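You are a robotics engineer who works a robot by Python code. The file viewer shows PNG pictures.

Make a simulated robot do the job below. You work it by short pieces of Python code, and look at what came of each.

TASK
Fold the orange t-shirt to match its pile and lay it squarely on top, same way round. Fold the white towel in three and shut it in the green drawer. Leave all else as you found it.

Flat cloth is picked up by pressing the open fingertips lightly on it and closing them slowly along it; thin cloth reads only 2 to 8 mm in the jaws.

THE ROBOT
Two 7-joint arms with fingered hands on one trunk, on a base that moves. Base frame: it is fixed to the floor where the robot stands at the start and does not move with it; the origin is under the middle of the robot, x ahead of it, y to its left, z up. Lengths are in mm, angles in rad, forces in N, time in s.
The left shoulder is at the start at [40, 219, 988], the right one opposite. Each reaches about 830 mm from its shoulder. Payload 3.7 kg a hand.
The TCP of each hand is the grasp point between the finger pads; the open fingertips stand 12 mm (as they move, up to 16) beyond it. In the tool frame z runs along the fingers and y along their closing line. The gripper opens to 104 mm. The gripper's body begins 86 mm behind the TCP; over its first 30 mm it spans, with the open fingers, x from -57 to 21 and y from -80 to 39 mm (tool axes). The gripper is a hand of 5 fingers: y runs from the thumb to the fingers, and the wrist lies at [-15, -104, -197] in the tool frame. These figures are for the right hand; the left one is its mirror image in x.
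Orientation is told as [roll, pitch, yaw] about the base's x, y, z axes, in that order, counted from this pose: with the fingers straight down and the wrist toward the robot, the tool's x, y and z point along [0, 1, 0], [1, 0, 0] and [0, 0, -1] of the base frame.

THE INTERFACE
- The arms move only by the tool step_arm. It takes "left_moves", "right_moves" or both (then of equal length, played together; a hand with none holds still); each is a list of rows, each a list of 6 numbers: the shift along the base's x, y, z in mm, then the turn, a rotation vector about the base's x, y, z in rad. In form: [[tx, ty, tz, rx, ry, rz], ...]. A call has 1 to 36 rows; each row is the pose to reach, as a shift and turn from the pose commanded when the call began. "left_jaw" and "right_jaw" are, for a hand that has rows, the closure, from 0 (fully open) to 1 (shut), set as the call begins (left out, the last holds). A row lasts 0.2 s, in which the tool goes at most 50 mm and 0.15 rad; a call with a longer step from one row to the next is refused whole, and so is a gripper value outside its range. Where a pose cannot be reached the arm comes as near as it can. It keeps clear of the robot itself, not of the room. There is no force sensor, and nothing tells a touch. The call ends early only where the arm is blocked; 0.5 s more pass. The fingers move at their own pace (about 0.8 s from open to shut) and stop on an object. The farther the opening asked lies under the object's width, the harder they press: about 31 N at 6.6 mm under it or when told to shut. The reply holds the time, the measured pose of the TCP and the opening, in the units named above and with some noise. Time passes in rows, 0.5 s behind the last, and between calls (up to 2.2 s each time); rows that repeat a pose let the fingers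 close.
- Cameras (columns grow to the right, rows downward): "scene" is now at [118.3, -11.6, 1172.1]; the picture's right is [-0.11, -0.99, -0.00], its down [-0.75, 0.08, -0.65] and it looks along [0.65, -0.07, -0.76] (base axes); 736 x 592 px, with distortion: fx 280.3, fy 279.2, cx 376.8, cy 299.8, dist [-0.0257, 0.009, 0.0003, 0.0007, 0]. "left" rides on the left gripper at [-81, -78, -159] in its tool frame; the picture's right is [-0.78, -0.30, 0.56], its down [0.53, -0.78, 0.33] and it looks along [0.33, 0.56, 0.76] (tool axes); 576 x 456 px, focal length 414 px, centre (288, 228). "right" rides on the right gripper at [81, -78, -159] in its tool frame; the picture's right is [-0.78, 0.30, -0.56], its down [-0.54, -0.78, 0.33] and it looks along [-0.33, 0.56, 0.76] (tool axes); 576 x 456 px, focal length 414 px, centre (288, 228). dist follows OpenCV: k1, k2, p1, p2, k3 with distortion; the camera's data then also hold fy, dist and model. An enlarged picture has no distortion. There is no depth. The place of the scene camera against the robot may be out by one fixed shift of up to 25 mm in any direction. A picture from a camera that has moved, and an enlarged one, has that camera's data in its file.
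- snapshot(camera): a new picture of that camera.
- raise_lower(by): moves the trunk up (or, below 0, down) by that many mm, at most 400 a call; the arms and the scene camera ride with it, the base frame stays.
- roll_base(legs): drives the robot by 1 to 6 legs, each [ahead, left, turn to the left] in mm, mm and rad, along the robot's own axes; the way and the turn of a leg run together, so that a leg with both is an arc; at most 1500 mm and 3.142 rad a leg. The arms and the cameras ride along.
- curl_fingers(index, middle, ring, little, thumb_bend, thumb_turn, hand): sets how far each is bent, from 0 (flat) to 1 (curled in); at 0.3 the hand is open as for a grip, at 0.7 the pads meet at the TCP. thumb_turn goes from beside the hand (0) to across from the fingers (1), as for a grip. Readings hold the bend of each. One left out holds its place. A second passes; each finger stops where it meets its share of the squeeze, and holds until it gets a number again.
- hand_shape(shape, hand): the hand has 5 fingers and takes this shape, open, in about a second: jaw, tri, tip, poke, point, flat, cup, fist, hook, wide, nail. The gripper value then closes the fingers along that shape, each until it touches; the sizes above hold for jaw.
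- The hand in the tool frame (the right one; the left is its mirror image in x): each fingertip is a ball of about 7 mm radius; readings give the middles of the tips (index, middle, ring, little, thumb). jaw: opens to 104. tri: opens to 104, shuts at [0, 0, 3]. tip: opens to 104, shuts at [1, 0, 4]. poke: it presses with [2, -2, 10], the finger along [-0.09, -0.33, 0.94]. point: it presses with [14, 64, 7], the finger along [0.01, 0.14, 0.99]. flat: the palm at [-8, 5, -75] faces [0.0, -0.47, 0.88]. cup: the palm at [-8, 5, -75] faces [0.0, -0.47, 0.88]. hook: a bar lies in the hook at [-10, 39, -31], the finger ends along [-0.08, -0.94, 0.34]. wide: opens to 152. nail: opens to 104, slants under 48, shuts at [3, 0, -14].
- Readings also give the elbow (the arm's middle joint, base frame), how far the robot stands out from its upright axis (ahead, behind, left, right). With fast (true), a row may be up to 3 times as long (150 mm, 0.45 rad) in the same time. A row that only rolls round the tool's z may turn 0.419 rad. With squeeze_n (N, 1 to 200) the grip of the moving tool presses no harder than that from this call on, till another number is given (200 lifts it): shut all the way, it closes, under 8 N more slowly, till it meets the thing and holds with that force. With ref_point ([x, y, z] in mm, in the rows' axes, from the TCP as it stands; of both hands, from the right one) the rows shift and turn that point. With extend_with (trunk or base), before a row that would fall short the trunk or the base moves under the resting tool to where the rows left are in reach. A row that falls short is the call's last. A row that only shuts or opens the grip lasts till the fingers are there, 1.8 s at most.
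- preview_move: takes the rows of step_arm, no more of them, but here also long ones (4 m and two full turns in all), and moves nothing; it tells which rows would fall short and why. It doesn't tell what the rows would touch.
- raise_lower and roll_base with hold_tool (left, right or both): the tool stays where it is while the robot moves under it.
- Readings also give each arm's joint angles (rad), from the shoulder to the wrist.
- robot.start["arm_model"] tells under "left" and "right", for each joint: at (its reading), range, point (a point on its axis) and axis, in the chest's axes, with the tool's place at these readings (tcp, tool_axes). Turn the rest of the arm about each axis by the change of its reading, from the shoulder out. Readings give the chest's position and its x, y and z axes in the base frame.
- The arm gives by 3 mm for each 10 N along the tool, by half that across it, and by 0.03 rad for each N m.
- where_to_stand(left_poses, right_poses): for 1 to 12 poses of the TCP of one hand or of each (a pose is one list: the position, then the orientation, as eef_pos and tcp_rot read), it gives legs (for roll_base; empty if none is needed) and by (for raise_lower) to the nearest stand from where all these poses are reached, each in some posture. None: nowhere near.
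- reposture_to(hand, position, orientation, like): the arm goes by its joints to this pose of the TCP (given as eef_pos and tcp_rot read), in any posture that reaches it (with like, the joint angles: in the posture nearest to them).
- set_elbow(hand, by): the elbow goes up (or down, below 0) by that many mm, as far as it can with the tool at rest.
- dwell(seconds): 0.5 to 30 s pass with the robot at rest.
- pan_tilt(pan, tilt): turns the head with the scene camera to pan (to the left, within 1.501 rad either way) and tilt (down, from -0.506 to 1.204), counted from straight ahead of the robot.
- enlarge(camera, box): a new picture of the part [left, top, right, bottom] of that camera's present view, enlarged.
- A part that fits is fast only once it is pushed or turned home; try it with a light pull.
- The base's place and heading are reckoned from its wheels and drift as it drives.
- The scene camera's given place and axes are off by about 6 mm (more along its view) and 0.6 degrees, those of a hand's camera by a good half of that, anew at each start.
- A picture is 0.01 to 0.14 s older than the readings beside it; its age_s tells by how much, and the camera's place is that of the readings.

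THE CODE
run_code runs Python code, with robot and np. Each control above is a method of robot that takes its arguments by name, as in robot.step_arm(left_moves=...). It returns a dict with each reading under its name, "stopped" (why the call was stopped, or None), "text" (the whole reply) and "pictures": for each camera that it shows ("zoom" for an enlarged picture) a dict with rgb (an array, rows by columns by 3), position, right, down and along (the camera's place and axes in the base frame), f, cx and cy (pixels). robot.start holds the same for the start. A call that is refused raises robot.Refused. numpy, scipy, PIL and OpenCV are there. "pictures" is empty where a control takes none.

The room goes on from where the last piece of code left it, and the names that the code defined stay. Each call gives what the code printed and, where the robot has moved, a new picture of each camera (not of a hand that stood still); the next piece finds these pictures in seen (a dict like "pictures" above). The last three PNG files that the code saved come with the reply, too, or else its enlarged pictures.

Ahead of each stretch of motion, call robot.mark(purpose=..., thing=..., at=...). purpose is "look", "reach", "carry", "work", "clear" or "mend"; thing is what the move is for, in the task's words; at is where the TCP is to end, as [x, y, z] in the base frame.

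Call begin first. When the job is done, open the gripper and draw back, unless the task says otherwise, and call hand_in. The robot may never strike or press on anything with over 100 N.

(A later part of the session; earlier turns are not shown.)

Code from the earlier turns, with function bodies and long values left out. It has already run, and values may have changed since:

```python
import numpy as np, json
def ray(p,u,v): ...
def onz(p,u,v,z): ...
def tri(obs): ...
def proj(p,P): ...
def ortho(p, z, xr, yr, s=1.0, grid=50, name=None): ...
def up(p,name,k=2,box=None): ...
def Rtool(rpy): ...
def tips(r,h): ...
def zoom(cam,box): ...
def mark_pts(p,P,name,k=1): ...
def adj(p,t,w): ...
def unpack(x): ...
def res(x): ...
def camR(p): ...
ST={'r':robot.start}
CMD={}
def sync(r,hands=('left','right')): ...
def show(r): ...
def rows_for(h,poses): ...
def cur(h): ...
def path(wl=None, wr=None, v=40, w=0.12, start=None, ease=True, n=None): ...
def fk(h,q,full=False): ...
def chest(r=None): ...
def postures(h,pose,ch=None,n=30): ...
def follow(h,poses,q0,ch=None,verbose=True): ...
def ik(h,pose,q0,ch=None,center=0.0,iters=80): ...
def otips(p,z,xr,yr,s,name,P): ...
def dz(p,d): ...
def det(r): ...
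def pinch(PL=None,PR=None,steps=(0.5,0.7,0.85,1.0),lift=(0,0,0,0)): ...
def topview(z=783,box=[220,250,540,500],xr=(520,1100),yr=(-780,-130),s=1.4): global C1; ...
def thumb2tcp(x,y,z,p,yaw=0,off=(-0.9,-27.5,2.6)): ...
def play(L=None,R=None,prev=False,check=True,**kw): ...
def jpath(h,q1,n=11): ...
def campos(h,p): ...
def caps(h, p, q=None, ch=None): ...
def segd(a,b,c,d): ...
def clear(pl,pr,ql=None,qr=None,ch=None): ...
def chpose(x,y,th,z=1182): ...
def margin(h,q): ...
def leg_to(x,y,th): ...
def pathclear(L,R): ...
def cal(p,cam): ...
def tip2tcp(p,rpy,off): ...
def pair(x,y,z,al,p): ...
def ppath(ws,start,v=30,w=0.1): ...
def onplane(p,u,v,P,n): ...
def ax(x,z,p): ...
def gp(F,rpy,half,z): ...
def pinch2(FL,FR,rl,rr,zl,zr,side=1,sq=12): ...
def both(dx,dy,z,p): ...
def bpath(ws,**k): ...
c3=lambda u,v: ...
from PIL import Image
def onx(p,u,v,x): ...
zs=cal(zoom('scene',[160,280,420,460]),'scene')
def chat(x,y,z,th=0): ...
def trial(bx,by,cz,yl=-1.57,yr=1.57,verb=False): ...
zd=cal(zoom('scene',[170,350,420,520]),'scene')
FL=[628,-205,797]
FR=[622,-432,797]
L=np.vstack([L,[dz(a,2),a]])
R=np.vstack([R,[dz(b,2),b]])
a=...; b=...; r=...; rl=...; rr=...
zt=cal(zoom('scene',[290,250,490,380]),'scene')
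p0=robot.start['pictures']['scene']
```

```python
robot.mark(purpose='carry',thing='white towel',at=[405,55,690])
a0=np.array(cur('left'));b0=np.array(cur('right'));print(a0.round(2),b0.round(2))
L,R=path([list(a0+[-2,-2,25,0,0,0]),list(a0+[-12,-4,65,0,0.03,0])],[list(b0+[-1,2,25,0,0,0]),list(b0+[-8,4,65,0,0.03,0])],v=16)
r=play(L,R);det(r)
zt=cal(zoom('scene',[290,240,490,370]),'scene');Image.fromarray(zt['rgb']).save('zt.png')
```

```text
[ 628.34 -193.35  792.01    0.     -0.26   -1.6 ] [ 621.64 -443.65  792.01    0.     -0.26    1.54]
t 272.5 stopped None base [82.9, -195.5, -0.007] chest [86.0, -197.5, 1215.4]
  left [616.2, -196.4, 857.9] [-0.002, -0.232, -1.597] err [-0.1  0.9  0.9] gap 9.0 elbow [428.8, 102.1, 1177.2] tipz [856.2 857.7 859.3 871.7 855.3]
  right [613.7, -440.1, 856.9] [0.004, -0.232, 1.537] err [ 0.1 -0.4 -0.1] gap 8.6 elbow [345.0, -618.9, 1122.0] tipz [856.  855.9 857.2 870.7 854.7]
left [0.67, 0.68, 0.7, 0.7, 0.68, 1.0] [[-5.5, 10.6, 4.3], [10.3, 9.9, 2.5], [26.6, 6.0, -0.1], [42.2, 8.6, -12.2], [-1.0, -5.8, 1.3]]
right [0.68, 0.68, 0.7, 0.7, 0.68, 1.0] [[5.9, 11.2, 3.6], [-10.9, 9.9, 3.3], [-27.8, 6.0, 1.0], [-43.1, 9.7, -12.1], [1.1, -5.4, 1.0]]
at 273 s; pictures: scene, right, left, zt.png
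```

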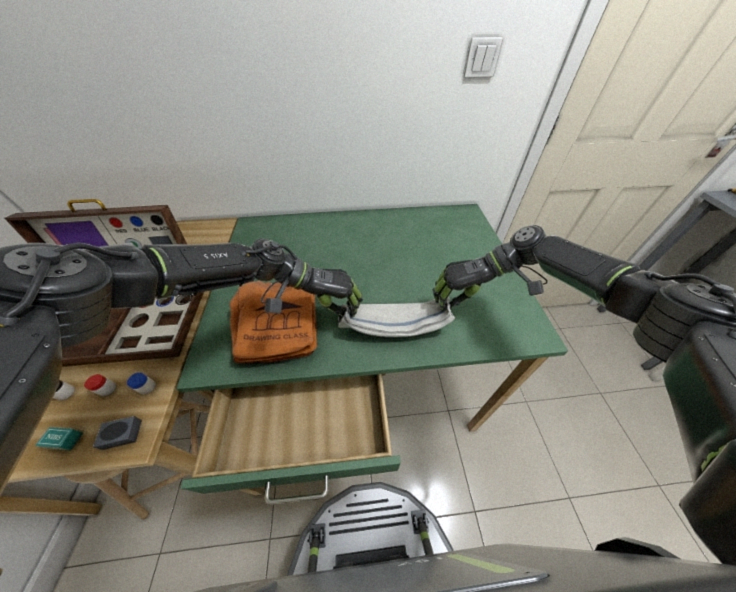

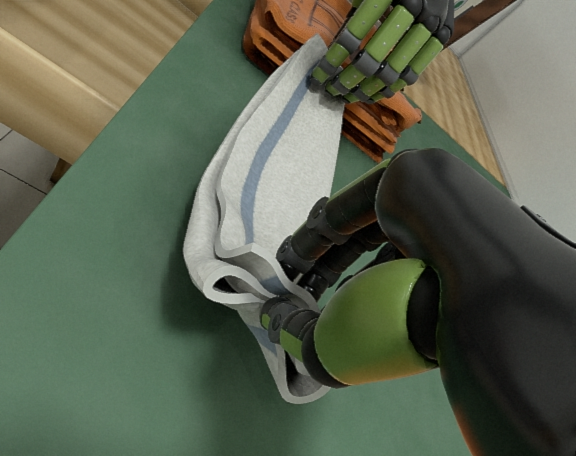

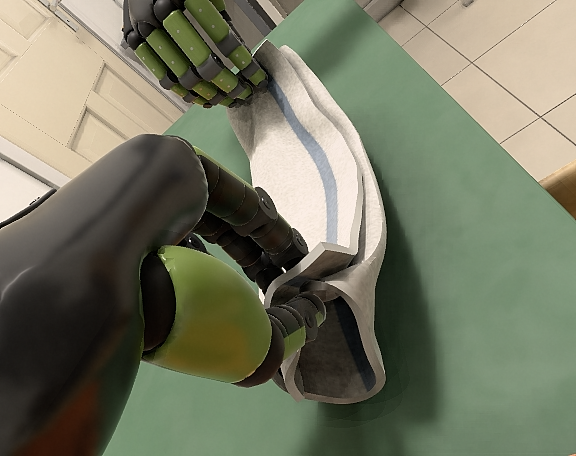

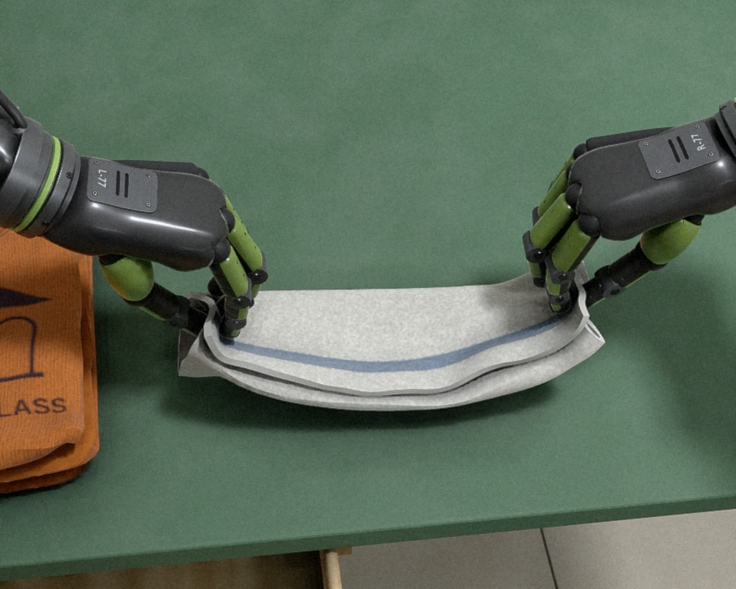

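```python
for nm,uv in dict(inL=(82,409),inR=(639,343),sideLfar=(148,165),sideRfar=(612,116),barL=(293,491),barR=(457,470)).items():
    print(nm,[onz(zd,*uv,z).round(0).tolist() for z in (745,738,705)])
print('tri inL',tri([(zd,82,409),(zs,131,382)]),'inR',tri([(zd,639,343),(zs,591,342)]))
for nm,uv in dict(floorL1=(137,400),floorL2=(189,160),floorR=(617,343)).items():
    print(nm,[onz(zd,*uv,z).round(0).tolist() for z in (680,670,660)])
print('table edge',onz(zd,400,116,780).round(),onz(zd,600,96,780).round(),onz(zd,100,150,780).round())
yc=-63;hs=122
def pair(x,yc,z,p,hs=hs,yaw=-0.015):
    c=np.array([x,yc]);d=np.array([-np.sin(yaw),np.cos(yaw)])*hs
    return [*(c+d),z,0,p,-1.57+yaw],[*(c-d),z,0,p,1.57+yaw]
def ppath(ws,**k):
    P=[pair(*w) for w in ws];return path([p[0] for p in P],[p[1] for p in P],**k)
L,R=ppath([(550,-318,880,-0.2),(455,-280,880,-0.18),(412,-170,865,-0.15),(405,yc-8,830,-0.13),(405,yc,790,-0.12)],v=30)
print(len(L));pathclear(L,R);play(L,R,prev=True);print(np.round(L[:,:3]))
```

```text
inL [[329.0, 129.0, 745.0], [330.0, 133.0, 738.0], [337.0, 150.0, 705.0]]
inR [[323.0, -255.0, 745.0], [325.0, -255.0, 738.0], [331.0, -257.0, 705.0]]
sideLfar [[499.0, 125.0, 745.0], [503.0, 128.0, 738.0], [517.0, 146.0, 705.0]]
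sideRfar [[497.0, -257.0, 745.0], [500.0, -257.0, 738.0], [514.0, -259.0, 705.0]]
barL [[265.0, -20.0, 745.0], [266.0, -18.0, 738.0], [269.0, -8.0, 705.0]]
barR [[264.0, -125.0, 745.0], [265.0, -124.0, 738.0], [267.0, -120.0, 705.0]]
tri inL (array([327. , 122. , 756.1]), [np.float64(1.1), np.float64(1.1)]) inR (array([ 322.7, -255.1,  748.5]), [np.float64(0.2), np.float64(0.2)])
floorL1 [[342.0, 124.0, 680.0], [344.0, 129.0, 670.0], [346.0, 134.0, 660.0]]
floorL2 [[529.0, 123.0, 680.0], [534.0, 128.0, 670.0], [538.0, 133.0, 660.0]]
floorR [[337.0, -242.0, 680.0], [339.0, -242.0, 670.0], [341.0, -242.0, 660.0]]
table edge [501. -85. 780.] [ 499. -247.  780.] [501. 146. 780.]
16
clearance (139, 'idx', 'idx') row 16 of 16 margins 0.47 0.44
every row is in reach
left fingertips at the last pose, as now bent (base frame): [[400.0, 48.0, 788.0], [416.0, 49.0, 789.0], [433.0, 53.0, 792.0], [448.0, 53.0, 804.0], [406.0, 66.0, 789.0]]
right fingertips at the last pose, as now bent (base frame): [[397.0, -173.0, 788.0], [414.0, -175.0, 788.0], [431.0, -179.0, 790.0], [446.0, -179.0, 803.0], [402.0, -191.0, 789.0]]
[[ 603. -197.  864.]
 [ 576. -197.  875.]
 [ 547. -196.  880.]
 [ 518. -190.  880.]
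 [ 490. -179.  880.]
 [ 464. -165.  880.]
 [ 445. -142.  879.]
 [ 432. -116.  876.]
 [ 422.  -88.  872.]
 [ 415.  -59.  867.]
 [ 412.  -30.  861.]
 [ 410.   -1.  855.]
 [ 408.   27.  846.]
 [ 407.   51.  829.]
 [ 407.   58.  800.]
 [ 407.   59.  790.]]
at 273 s; pictures: scene
```

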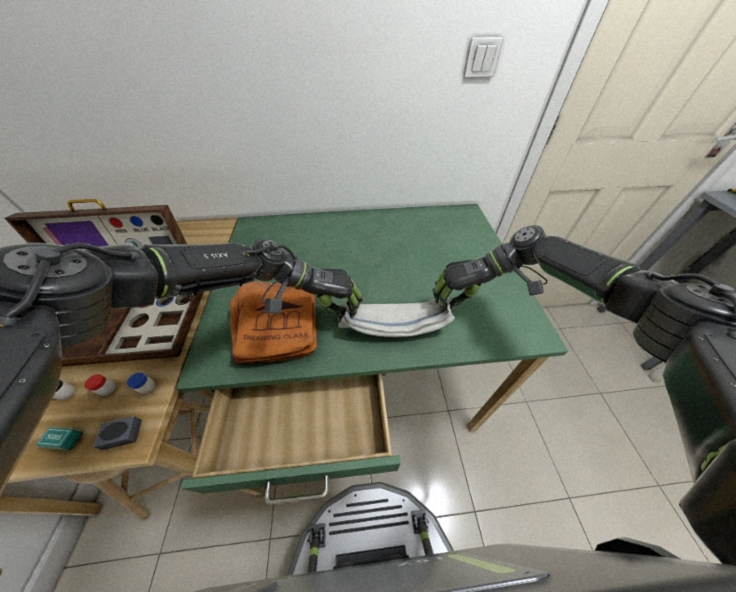

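```python
ps=cal(seen['scene'],'scene')
print('stone',onz(ps,138,425,800).round(),'bottle',onz(ps,136,379,835).round(),'wood edge',onz(ps,165,430,780).round())
yc=-64
L,R=ppath([(550,-318,880,-0.2),(455,-280,880,-0.18),(412,-170,865,-0.15),(405,yc-8,830,-0.13),(405,yc,785,-0.12)],v=28)
r=play(L,R);det(r)
zt=cal(zoom('scene',[160,320,440,520]),'scene');Image.fromarray(zt['rgb']).save('zt.png')
```

```text
stone [421. 245. 800.] bottle [507. 261. 835.] wood edge [411. 200. 780.]
t 278.0 stopped None base [82.9, -195.5, -0.007] chest [84.0, -195.0, 1215.0]
  left [406.7, 58.8, 785.9] [0.0, -0.121, -1.584] err [-0.1  0.8  0.9] gap 8.8 elbow [252.9, 310.2, 1175.0] tipz [782.9 784.6 786.7 799.  783.9]
  right [402.9, -185.8, 785.8] [0.0, -0.124, 1.56] err [-0.3  0.2  0.8] gap 5.8 elbow [357.0, -580.1, 1081.9] tipz [782.7 783.5 786.1 799.6 784.1]
left [0.67, 0.68, 0.7, 0.7, 0.68, 1.0] [[-5.5, 10.6, 4.3], [10.3, 9.9, 2.5], [26.6, 6.0, -0.1], [42.2, 8.6, -12.2], [-1.0, -5.8, 1.3]]
right [0.68, 0.69, 0.71, 0.71, 0.68, 1.0] [[6.6, 10.0, 4.4], [-11.0, 8.4, 3.4], [-28.1, 5.0, 0.3], [-42.9, 7.0, -13.0], [1.1, -5.4, 1.0]]
at 278 s; pictures: scene, right, left, zt.png
```

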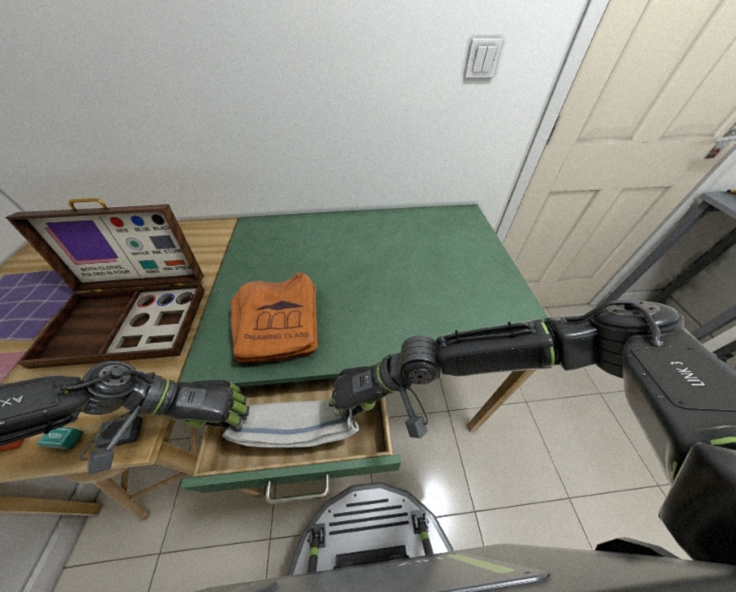

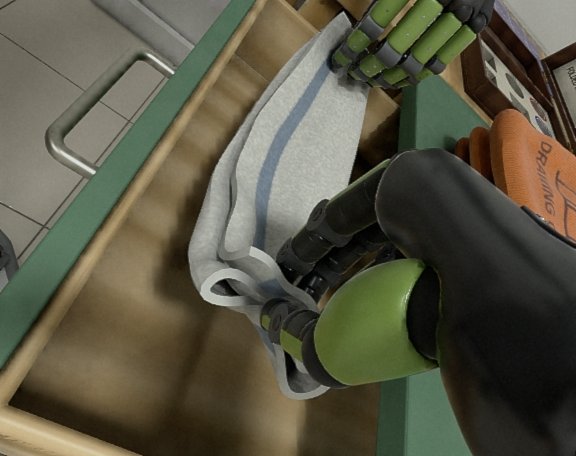

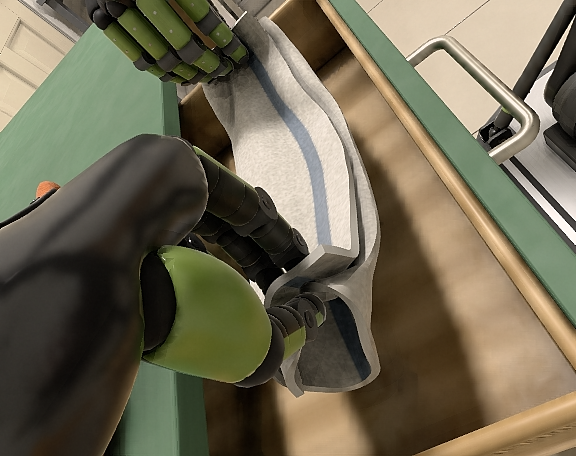

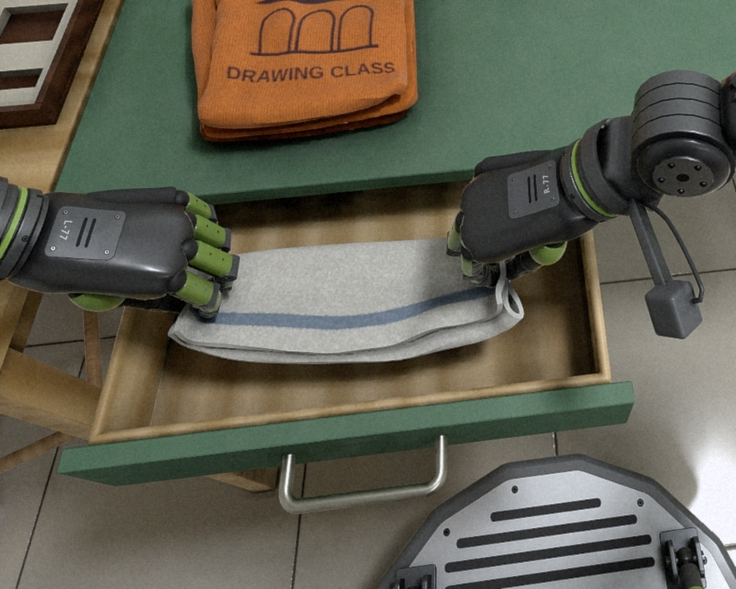

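```python
for uv in [(567,248),(556,264),(530,272),(70,298),(85,310),(125,308)]:
    print(uv,[onx(zt,*uv,x).tolist() for x in (392,400)])
pL=cal(seen['left'],'left');pR=cal(seen['right'],'right')
Image.fromarray(seen['left']['rgb']).resize((1152,912),Image.LANCZOS).save('l.png');Image.fromarray(seen['right']['rgb']).resize((1152,912),Image.LANCZOS).save('r.png')
print('right front top inner corner',tri([(pR,9,405),(zt,598,375)]))
for z in (680,675,670,665,660): print(z,onz(pL,490,424,z).round(),onz(pL,335,68,z).round(),onz(pR,242,57,z).round())
```

```text
(567, 248) [[392.0, -237.4, 844.8], [400.0, -238.3, 821.4]]
(556, 264) [[392.0, -228.6, 811.4], [400.0, -229.2, 786.6]]
(530, 272) [[392.0, -207.6, 799.8], [400.0, -207.3, 774.5]]
(70, 298) [[392.0, 111.4, 864.6], [400.0, 125.2, 842.0]]
(85, 310) [[392.0, 115.1, 836.6], [400.0, 129.1, 812.9]]
(125, 308) [[392.0, 90.0, 830.5], [400.0, 102.9, 806.6]]
right front top inner corner (array([ 327.7, -255.2,  722.3]), [np.float64(1.1), np.float64(1.1)])
680 [378. 115. 680.] [ 347. -229.  680.] [339. 118. 680.]
675 [379. 114. 675.] [ 347. -237.  675.] [339. 126. 675.]
670 [380. 114. 670.] [ 348. -245.  670.] [339. 134. 670.]
665 [380. 113. 665.] [ 348. -252.  665.] [340. 142. 665.]
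660 [381. 112. 660.] [ 348. -260.  660.] [340. 150. 660.]
at 278 s; pictures: l.png, r.png
```

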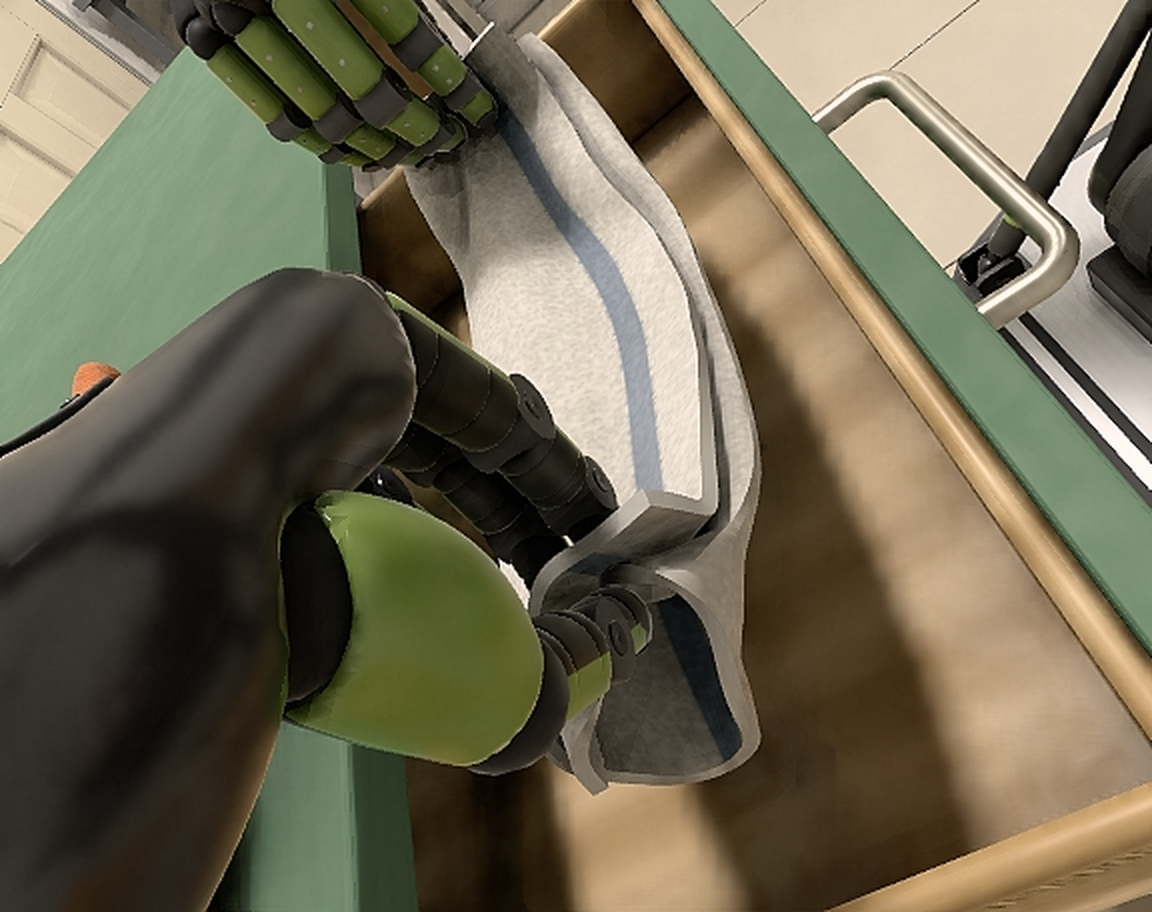

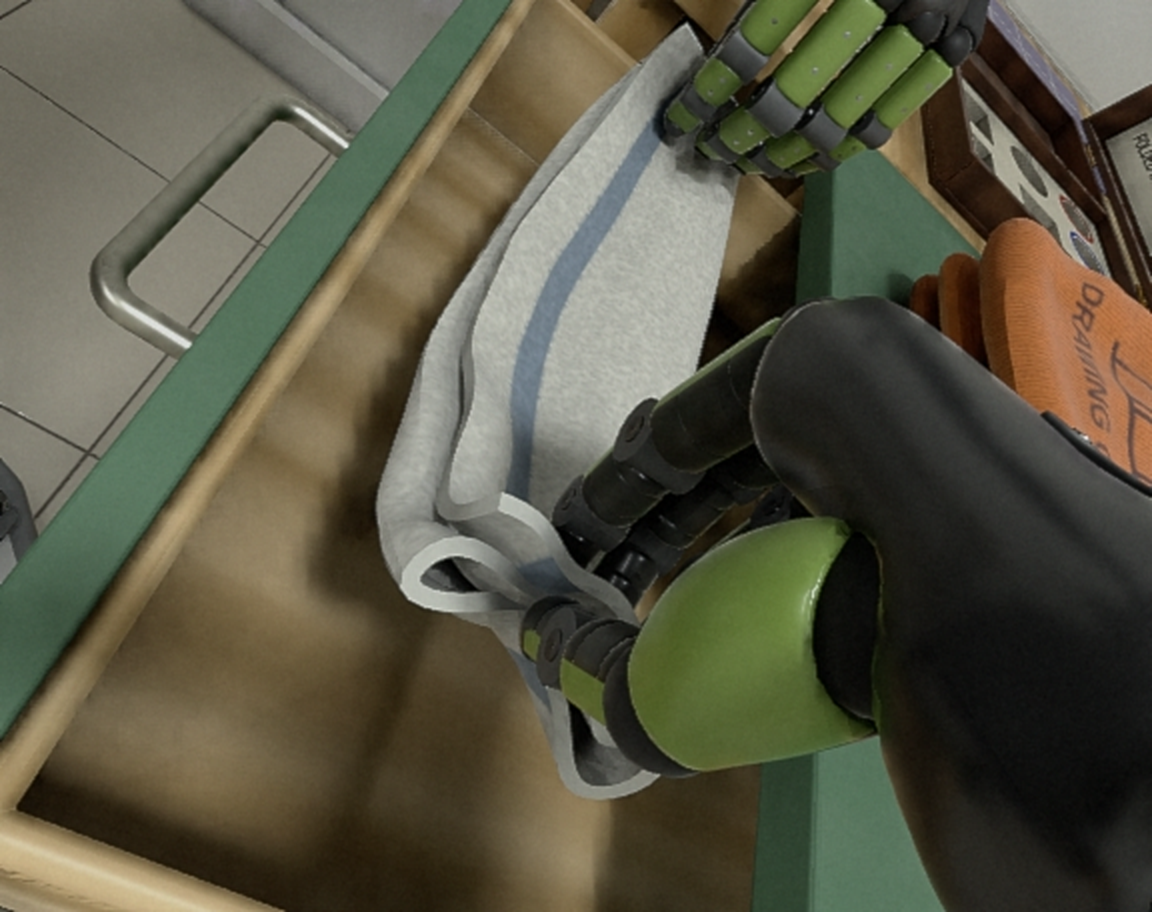

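```python
def ony(p,u,v,y):
    o,d=ray(p,u,v); return (o+d*(y-o[1])/d[1]).round(0).tolist()
for nm,p,uvs,ys in (('R',pR,[(300,397),(284,385),(325,388),(203,290),(255,322),(250,247)],(-195,-205,-215)),('L',pL,[(372,382),(297,392),(368,330),(345,290),(325,247),(268,295)],(70,80,90))):
    for uv in uvs: print(nm,uv,[ony(p,*uv,y) for y in ys])
```

```text
R (300, 397) [[472.0, -195.0, 715.0], [455.0, -205.0, 740.0], [438.0, -215.0, 764.0]]
R (284, 385) [[455.0, -195.0, 720.0], [440.0, -205.0, 744.0], [425.0, -215.0, 768.0]]
R (325, 388) [[468.0, -195.0, 743.0], [452.0, -205.0, 764.0], [435.0, -215.0, 786.0]]
R (203, 290) [[369.0, -195.0, 773.0], [364.0, -205.0, 791.0], [359.0, -215.0, 809.0]]
R (255, 322) [[400.0, -195.0, 771.0], [391.0, -205.0, 789.0], [382.0, -215.0, 807.0]]
R (250, 247) [[366.0, -195.0, 818.0], [361.0, -205.0, 831.0], [356.0, -215.0, 844.0]]
L (372, 382) [[431.0, 70.0, 681.0], [419.0, 80.0, 710.0], [408.0, 90.0, 740.0]]
L (297, 392) [[461.0, 70.0, 722.0], [446.0, 80.0, 747.0], [431.0, 90.0, 771.0]]
L (368, 330) [[396.0, 70.0, 749.0], [389.0, 80.0, 770.0], [381.0, 90.0, 791.0]]
L (345, 290) [[384.0, 70.0, 791.0], [378.0, 80.0, 808.0], [372.0, 90.0, 824.0]]
L (325, 247) [[374.0, 70.0, 822.0], [369.0, 80.0, 835.0], [364.0, 90.0, 848.0]]
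L (268, 295) [[405.0, 70.0, 817.0], [396.0, 80.0, 830.0], [388.0, 90.0, 844.0]]
at 278 s; pictures: none, as the robot has not moved
```

```python
L,R=ppath([(420,yc,750,-0.08),(420,yc,728,-0.05),(408,yc,705,-0.03,123),(398,yc,691,-0.02,124)],v=14)
r=play(L,R);det(r)
zt=cal(zoom('scene',[160,320,440,520]),'scene');Image.fromarray(zt['rgb']).save('zt.png')
Image.fromarray(seen['left']['rgb']).resize((1152,912),Image.LANCZOS) if False else None
```

```text
t 280.4 stopped None base [83.0, -195.5, -0.007] chest [83.8, -195.1, 1215.1]
  left [400.3, 60.0, 693.2] [-0.002, -0.021, -1.586] err [0.4 0.  2.2] gap 8.8 elbow [285.2, 280.9, 1127.0] tipz [689.1 690.9 693.4 705.5 691.8]
  right [397.1, -187.7, 693.2] [-0.004, -0.023, 1.557] err [1.  0.3 2.2] gap 6.1 elbow [350.1, -543.0, 1038.0] tipz [689.  690.  693.1 706.5 691.8]
left [0.68, 0.69, 0.71, 0.7, 0.68, 1.0] [[-5.5, 10.6, 4.3], [10.3, 9.9, 2.5], [26.6, 6.0, -0.1], [42.2, 8.6, -12.2], [-1.0, -5.8, 1.3]]
right [0.68, 0.69, 0.71, 0.71, 0.68, 1.0] [[6.6, 10.0, 4.4], [-11.0, 8.4, 3.4], [-28.1, 5.0, 0.3], [-42.9, 7.0, -13.0], [1.7, -7.0, 1.2]]
at 280 s; pictures: scene, right, left, zt.png
```

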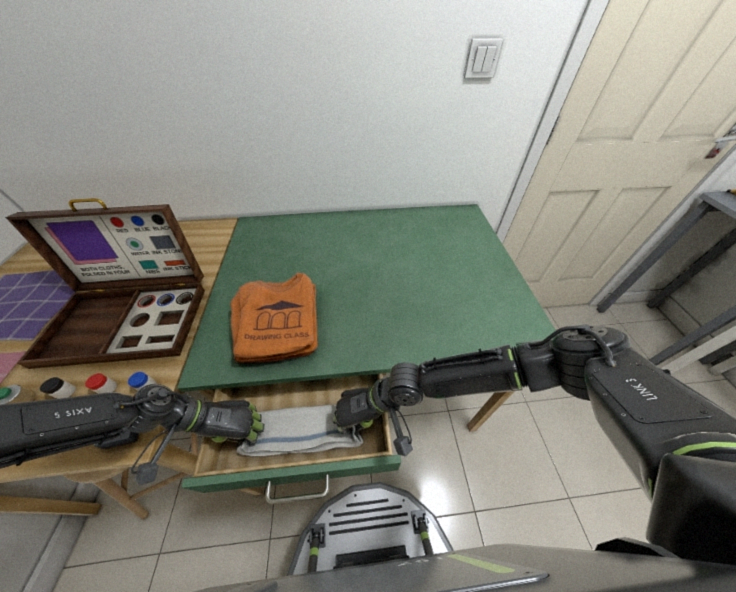

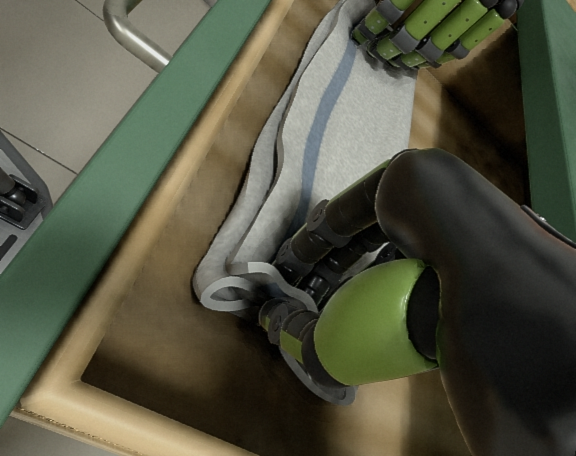

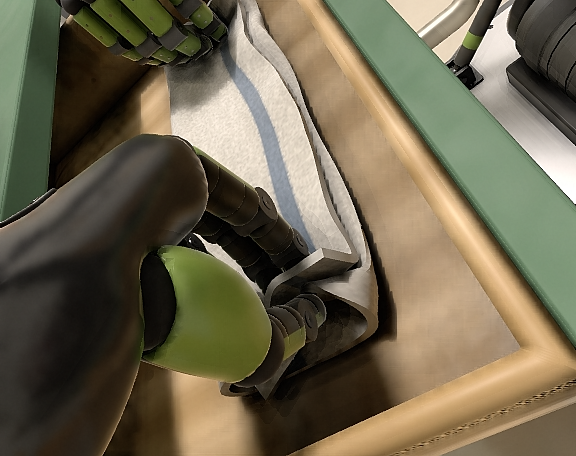

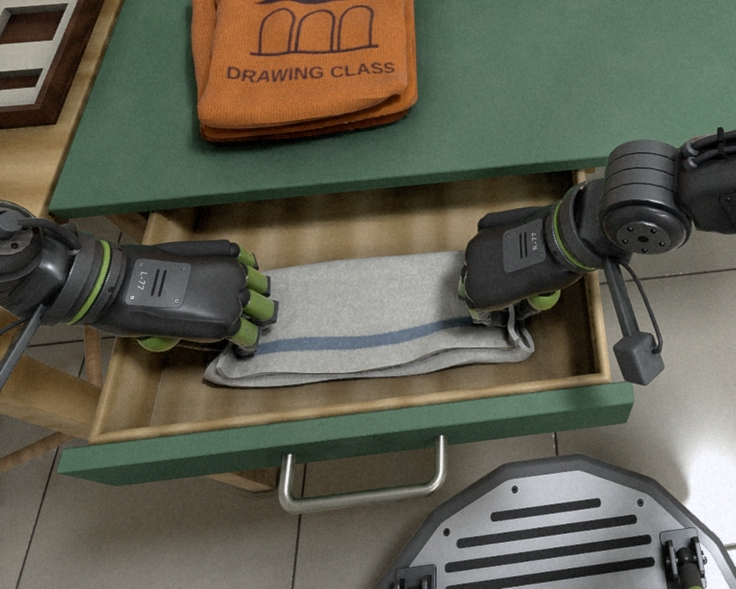

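```python
robot.mark(purpose='clear',thing='white towel',at=[398,68,760])
a,b=pair(398,yc,696,0.02,128);r=play([a],[b],lj=0.78,rj=0.78,quiet=True)
a,b=pair(398,yc,702,0.06,132);r=play([a],[b],lj=0.62,rj=0.62,quiet=True)
print([(h,r[h+'_finger_gap'],(np.array(r[h+'_eef_pos'])-CMD[h][0]).round(1).tolist()) for h in('left','right')])
L,R=ppath([(398,yc,725,0.05,137),(398,yc,765,0.0,140)],v=20)
r=play(L,R);det(r)
zt=cal(zoom('scene',[160,320,440,520]),'scene');Image.fromarray(zt['rgb']).save('zt.png')
```

```text
[('left', 38.6, [-0.2, 0.5, 0.5]), ('right', 42.2, [0.2, -0.5, 0.3])]
t 283.4 stopped None base [82.9, -195.5, -0.007] chest [83.8, -194.9, 1214.9]
  left [400.6, 76.7, 766.1] [0.0, 0.0, -1.586] err [0.5 0.7 1.1] gap 38.7 elbow [253.0, 310.1, 1172.2] tipz [762.7 762.7 765.5 778.6 762.9]
  right [395.7, -204.5, 765.7] [-0.003, 0.002, 1.557] err [-0.2 -0.5  0.7] gap 40.3 elbow [354.1, -576.9, 1072.9] tipz [761.3 762.2 766.  777.9 762.9]
left [0.55, 0.55, 0.55, 0.55, 0.56, 1.0] [[-6.7, 26.9, 3.4], [11.3, 26.4, 3.4], [27.8, 27.7, 0.6], [43.2, 29.3, -12.5], [0.1, -28.4, 3.2]]
right [0.55, 0.55, 0.55, 0.55, 0.54, 1.0] [[5.8, 27.4, 4.3], [-10.5, 26.9, 3.5], [-28.0, 27.4, -0.3], [-41.4, 29.4, -12.1], [0.5, -27.6, 2.9]]
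at 283 s; pictures: scene, right, left, zt.png
```

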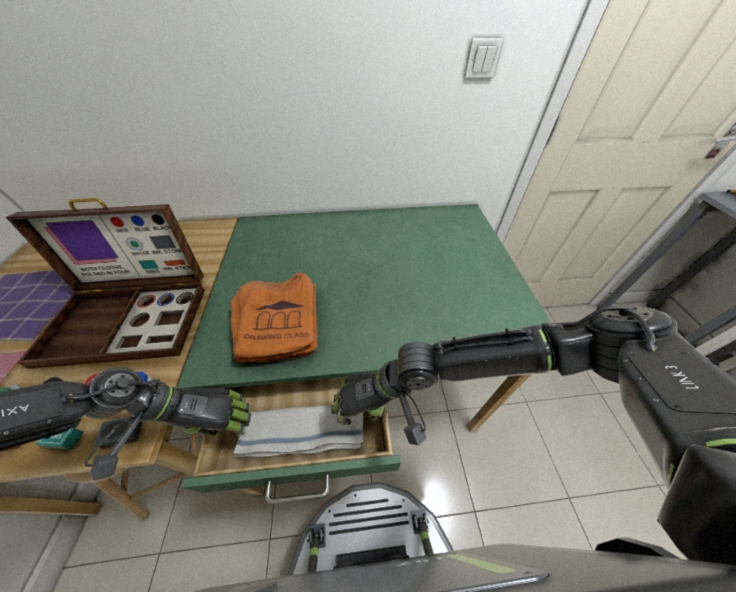

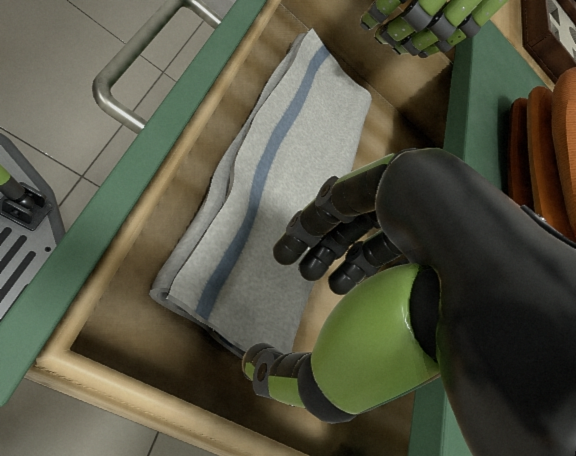

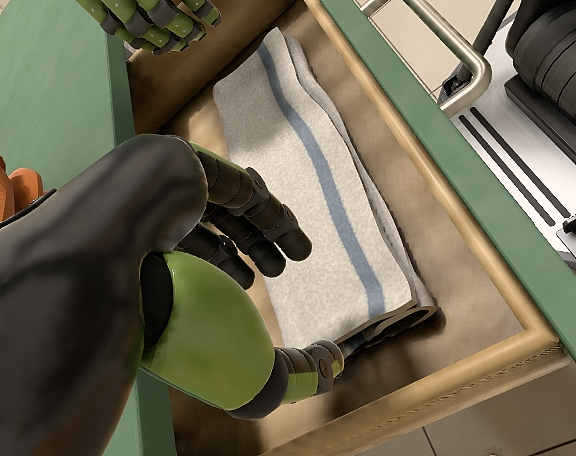

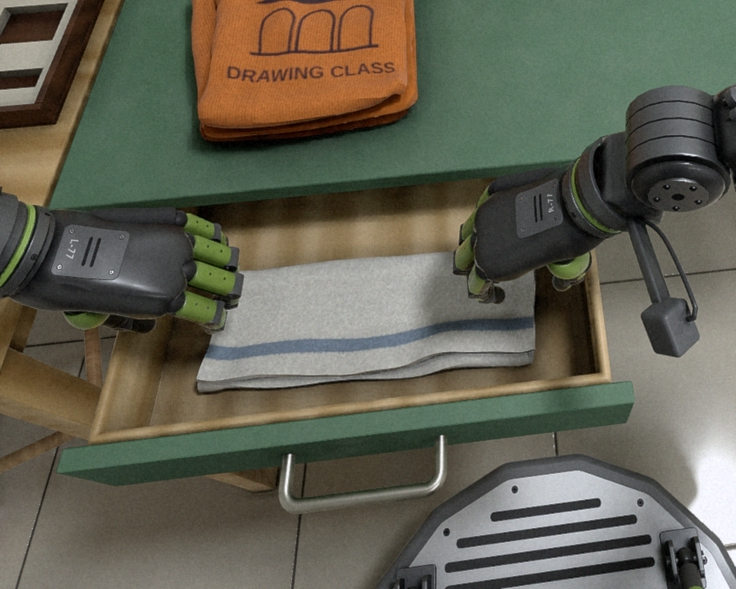

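```python
pL=cal(seen['left'],'left');pR=cal(seen['right'],'right')
ims=[ortho(p,686,(320,500),(-280,150),s=2.2) for p in (zt,pL,pR)]
Image.fromarray(np.vstack(ims)).save('o.png')
Image.fromarray(zoom('left',[260,230,480,410])['rgb']).save('l.png');Image.fromarray(zoom('right',[120,220,340,400])['rgb']).save('r.png')
print(ST['r']['left_joint angles'],ST['r']['right_joint angles'],ST['r']['stands out'])
```

```text
[1.328, 1.189, -2.162, 1.78, -0.925, 0.555, 1.525] [1.045, 0.586, -1.815, 1.866, 1.086, -0.592, -0.202] [380.0, 300.0, 580.0, 440.0]
at 283 s; pictures: o.png, l.png, r.png
```

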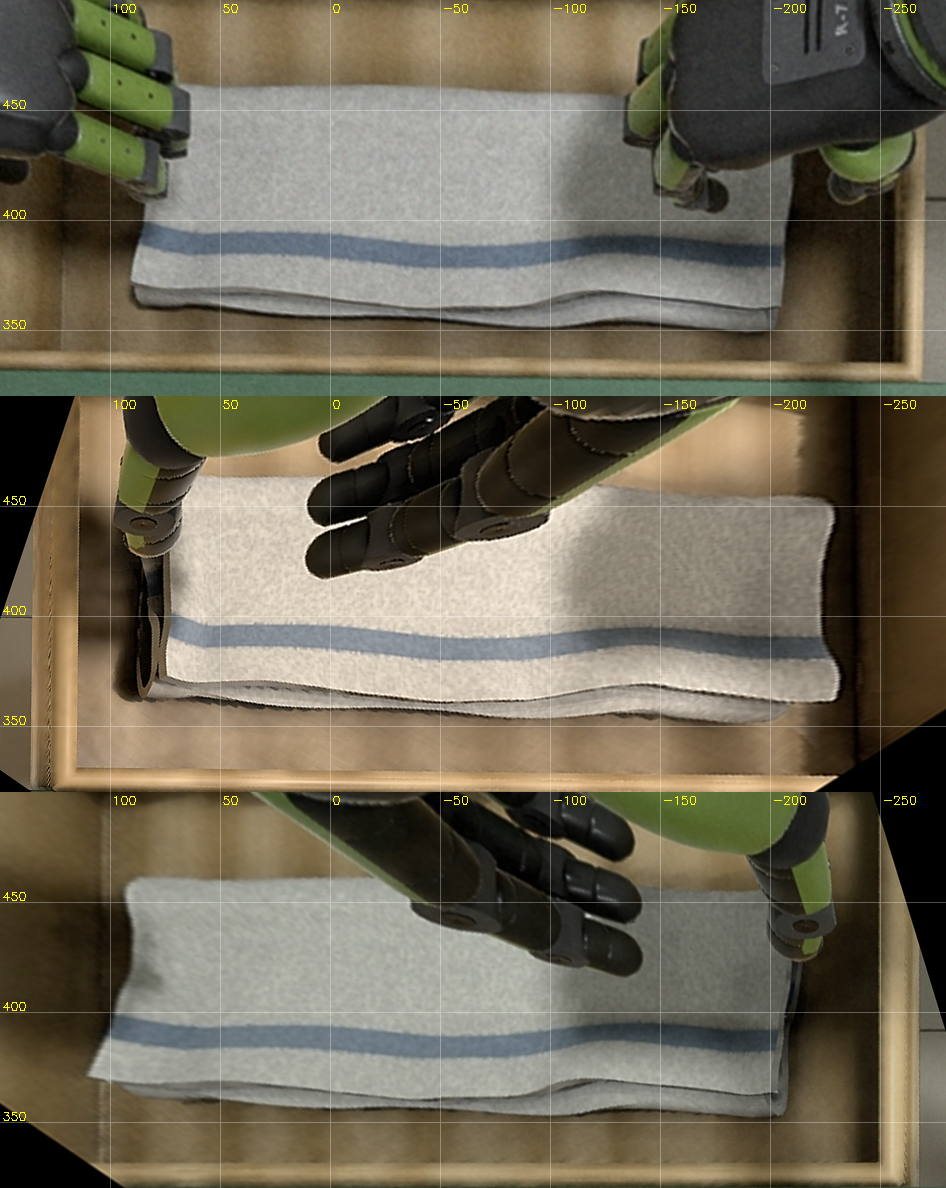

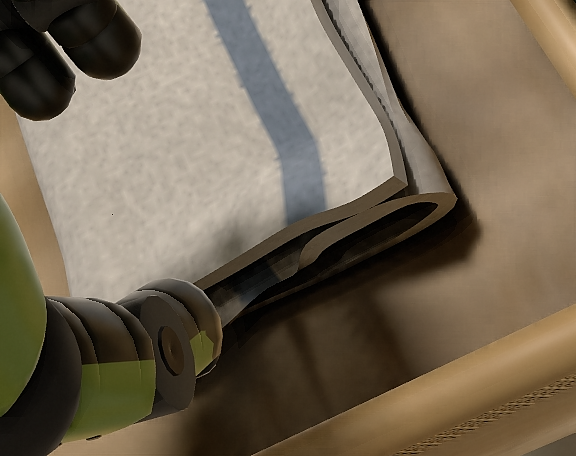

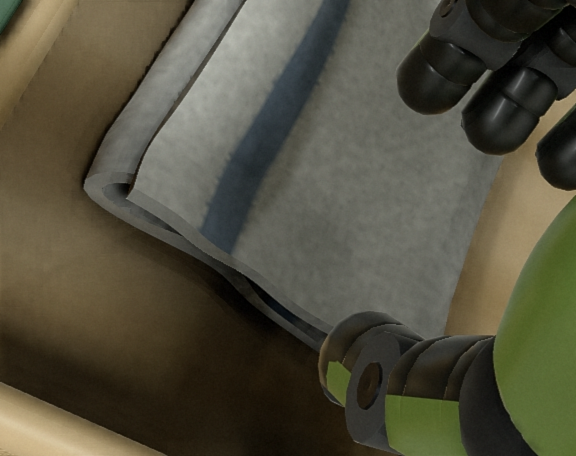

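```python
z=zoom('left',[325,290,445,385])['rgb'].astype(float)
Image.fromarray((255*(z/255)**0.5).astype(np.uint8)).resize((1152,912),Image.LANCZOS).save('l.png')
z=zoom('right',[140,275,260,370])['rgb'].astype(float)
Image.fromarray((255*(z/255)**0.5).astype(np.uint8)).resize((1152,912),Image.LANCZOS).save('r.png')
z=zoom('right',[270,15,400,120])['rgb'].astype(float)
Image.fromarray((255*(z/255)**0.8).astype(np.uint8)).save('r2.png')
```

```text
at 283 s; pictures: l.png, r.png, r2.png
```

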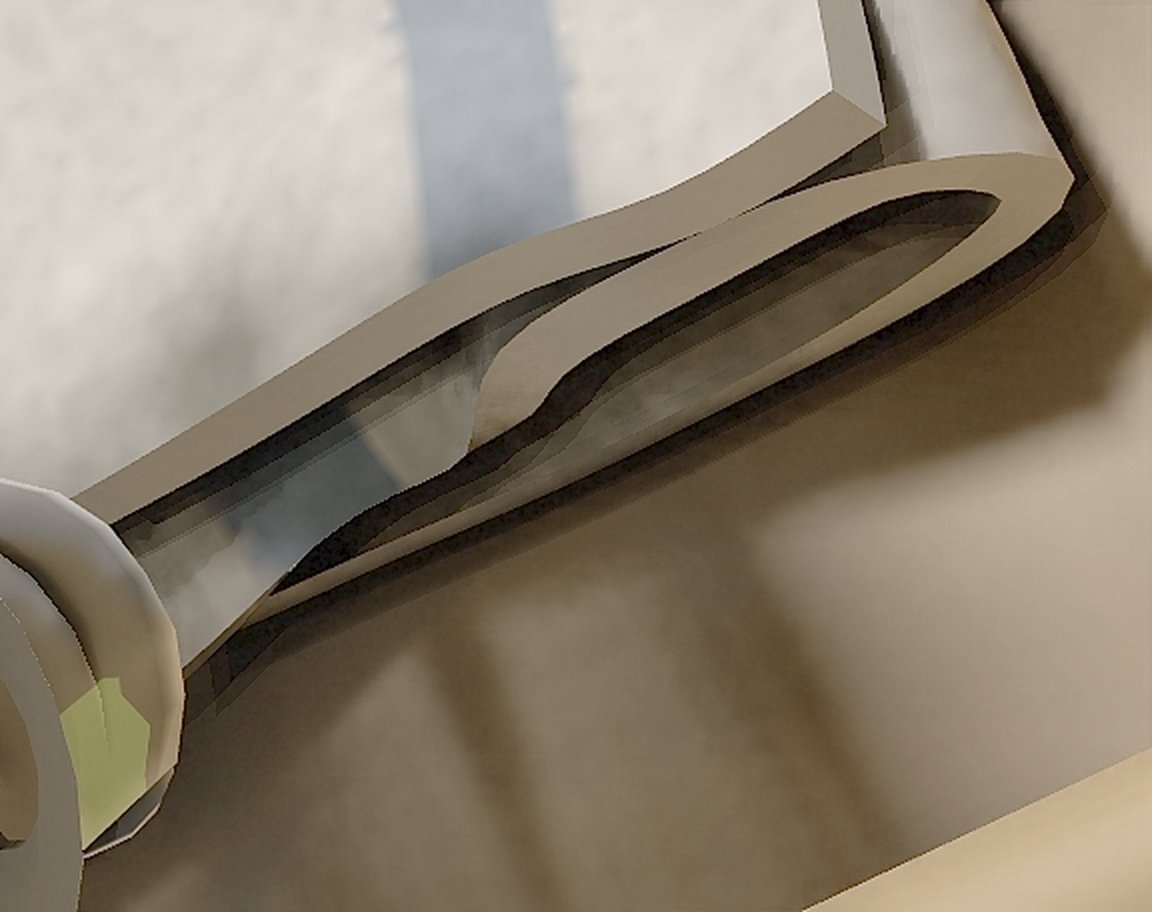

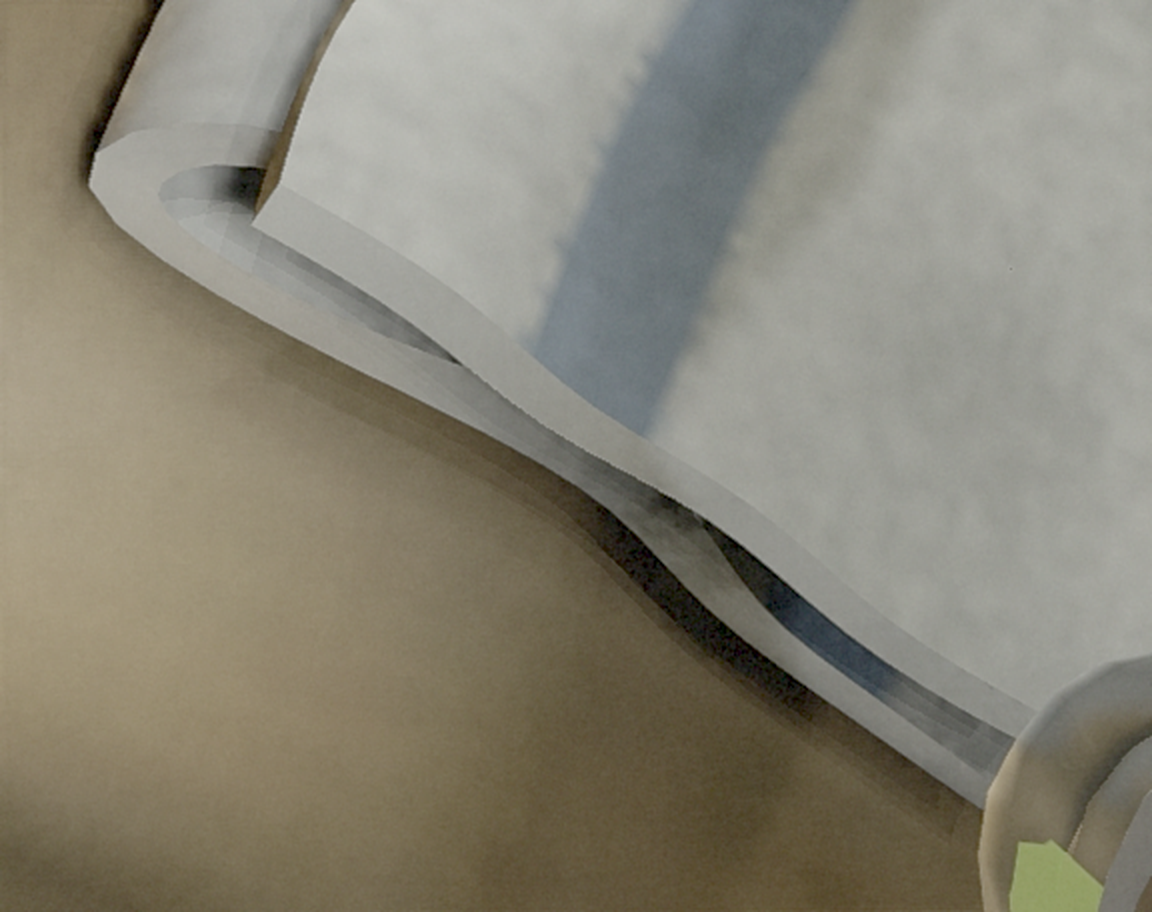

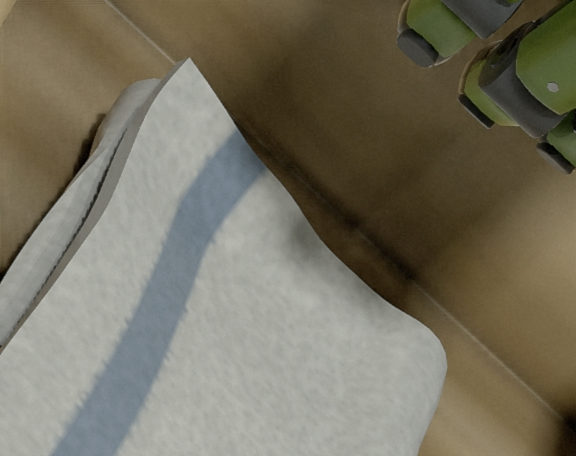

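```python
def trial2(yaw,p,y):
    wl=[(385,80,800,0,-0.05,-1.45),(310,80,805,0,-0.2,-1.0),(250,y+15,770,0,p+0.2,yaw-0.3),(245,y,700,0,p,yaw)]
    wr=[(398,-215,805,0,0,1.55),(410,-280,850,0,-0.05,1.4),(425,-360,875,0,-0.1,1.2),(435,-430,880,0,-0.12,1.0)]
    L,R=path(wl,wr,v=40,w=0.13)
    L2,_=path([(270,y,683,0,p,yaw),(470,y,683,0,p,yaw)],None,v=30,start=[L[-1],R[-1]])
    LL=np.vstack([L,L2]);RR=np.vstack([R,[R[-1]]*len(L2)])
    print(yaw,p,y,len(L),len(L2));pathclear(LL,RR)
    print(robot.preview_move(left_moves=rows_for('left',LL),right_moves=rows_for('right',RR))['text'][:400])
    return L,R,LL
for a in [(-0.15,-0.7,40),(-0.3,-0.6,45)]:
    L,R,LL=trial2(*a)
_=follow('left',LL[::2],ST['r']['left_joint angles'])
```

```text
-0.15 -0.7 40 14 9
clearance (165, 'idx', 'idx') row 1 of 23 margins 0.32 0.34
every row is in reach
left fingertips at the last pose, as now bent (base frame): [[492.0, 31.0, 698.0], [494.0, 48.0, 698.0], [495.0, 65.0, 702.0], [490.0, 81.0, 712.0], [450.0, 44.0, 664.0]]
right fingertips at the last pose, as now bent (base frame): [[444.0, -404.0, 880.0], [459.0, -413.0, 880.0], [473.0, -422.0, 884.0], [485.0, -430.0, 896.0], [420.0, -453.0, 874.0]]
-0.3 -0.6 45 13 9
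clearance (164, 'palm', 'palm') row 1 of 22 margins 0.32 0.34
every row is in reach
left fingertips at the last pose, as now bent (base frame): [[491.0, 33.0, 696.0], [496.0, 49.0, 696.0], [500.0, 66.0, 700.0], [499.0, 82.0, 710.0], [449.0, 52.0, 666.0]]
right fingertips at the last pose, as now bent (base frame): [[444.0, -404.0, 880.0], [459.0, -413.0, 880.0], [473.0, -422.0, 884.0], [485.0, -430.0, 896.0], [420.0, -453.0, 874.0]]
left [394.74  78.04 782.57   0.    -0.02  -1.53] err 0.0 q [ 1.1   1.29 -1.85  1.84 -1.08  0.62  1.66] el [ 221.  323. 1161.] lim 4 0.67
left [362.98  80.   802.92   0.    -0.1   -1.3 ] err 0.0 q [ 0.89  1.47 -1.7   2.01 -1.02  0.45  1.71] el [ 167.  338. 1179.] lim 4 0.51
left [322.38  80.   804.89   0.    -0.17  -1.07] err 0.0 q [ 0.7   1.59 -1.71  2.13 -0.4   0.17  1.12] el [ 133.  342. 1203.] lim 4 0.38
left [283.43  75.64 798.78   0.    -0.27  -0.85] err 0.0 q [ 0.32  1.62 -1.62  2.19 -1.86 -0.37  2.57] el [ 128.  342. 1210.] lim 4 0.32
left [251.95  62.09 775.03   0.    -0.38  -0.64] err 0.0 q [ 0.04  1.47 -1.62  2.13 -1.69 -0.78  2.35] el [ 128.  338. 1164.] lim 4 0.38
left [246.15  51.64 737.35   0.    -0.51  -0.43] err 0.0 q [-0.13  1.24 -1.56  1.94 -1.67 -1.07  2.35] el [ 112.  318. 1094.] lim 4 0.57
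left [245.   45.  700.    0.   -0.6  -0.3] err 0.0 q [-0.21  1.04 -1.5   1.73 -1.7  -1.23  2.4 ] el [  92.  288. 1041.] lim 7 0.6
left [283.27  45.   683.     0.    -0.6   -0.3 ] err 0.0 q [-0.14  1.01 -1.46  1.67 -1.67 -1.14  2.44] el [ 102.  282. 1030.] lim 7 0.57
left [342.09  45.   683.     0.    -0.6   -0.3 ] err 0.0 q [-0.05  1.   -1.4   1.67 -1.61 -1.01  2.44] el [ 121.  281. 1028.] lim 7 0.57
left [400.9  45.  683.    0.   -0.6  -0.3] err 0.0 q [ 0.04  0.98 -1.33  1.63 -1.55 -0.87  2.44] el [ 139.  276. 1021.] lim 7 0.56
left [459.71  45.   683.     0.    -0.6   -0.3 ] err 0.0 q [ 0.13  0.93 -1.27  1.55 -1.52 -0.73  2.46] el [ 160.  266. 1012.] lim 7 0.54
at 283 s; pictures: scene
```

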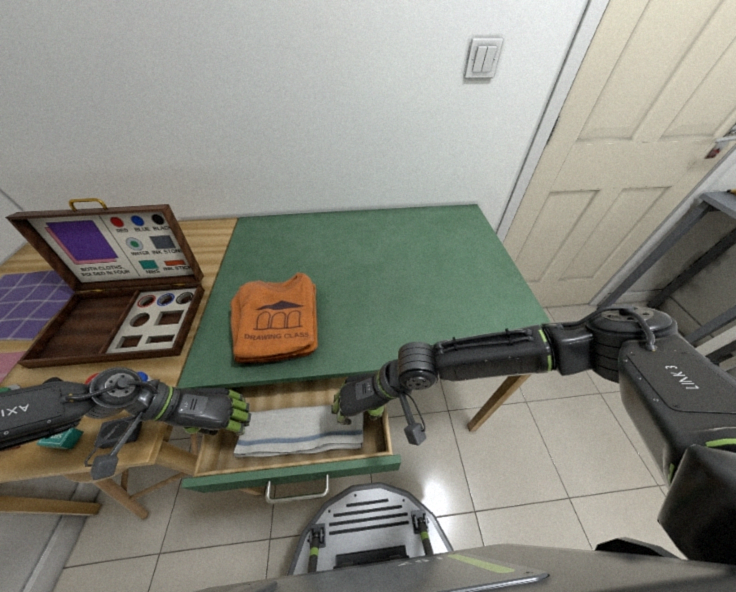

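```python
yaw,p,y=-0.15,-0.7,40
robot.mark(purpose='reach',thing='green drawer',at=[245,40,688])
wl=[(385,80,800,0,-0.05,-1.45),(310,80,805,0,-0.2,-1.0),(246,y+15,770,0,p+0.2,yaw-0.3),(238,y+3,712,0,p+0.03,yaw-0.03),(248,y,685,0,p,yaw)]
wr=[(398,-215,805,0,0,1.55),(410,-280,850,0,-0.05,1.4),(425,-360,875,0,-0.1,1.2),(433,-415,880,0,-0.12,1.05),(435,-430,880,0,-0.12,1.0)]
L,R=path(wl,wr,v=40,w=0.13)
r=play(L,R,lj=0.5,squeeze_n=30);print(r['left_joint angles'])
zt=cal(zoom('scene',[160,320,440,520]),'scene');Image.fromarray(zt['rgb']).save('zt.png')
```

```text
t 287.9 stopped None base [82.9, -195.5, -0.007] chest [81.7, -196.5, 1214.9]
  left [247.7, 40.4, 686.1] [0.0, -0.703, -0.147] err [-0.3  0.4  1.1] gap 49.9 elbow [146.0, 248.0, 992.0] tipz [704.  704.9 707.2 718.3 662.2]
  right [434.2, -431.1, 880.9] [0.0, -0.12, 1.004] err [-0.8 -1.1  0.9] gap 40.3 elbow [180.9, -725.9, 1187.0] tipz [879.9 880.6 884.5 896.4 874.7]
[0.131, 0.845, -2.023, 1.585, 1.698, 1.667, -0.71]
at 288 s; pictures: scene, right, left, zt.png
```

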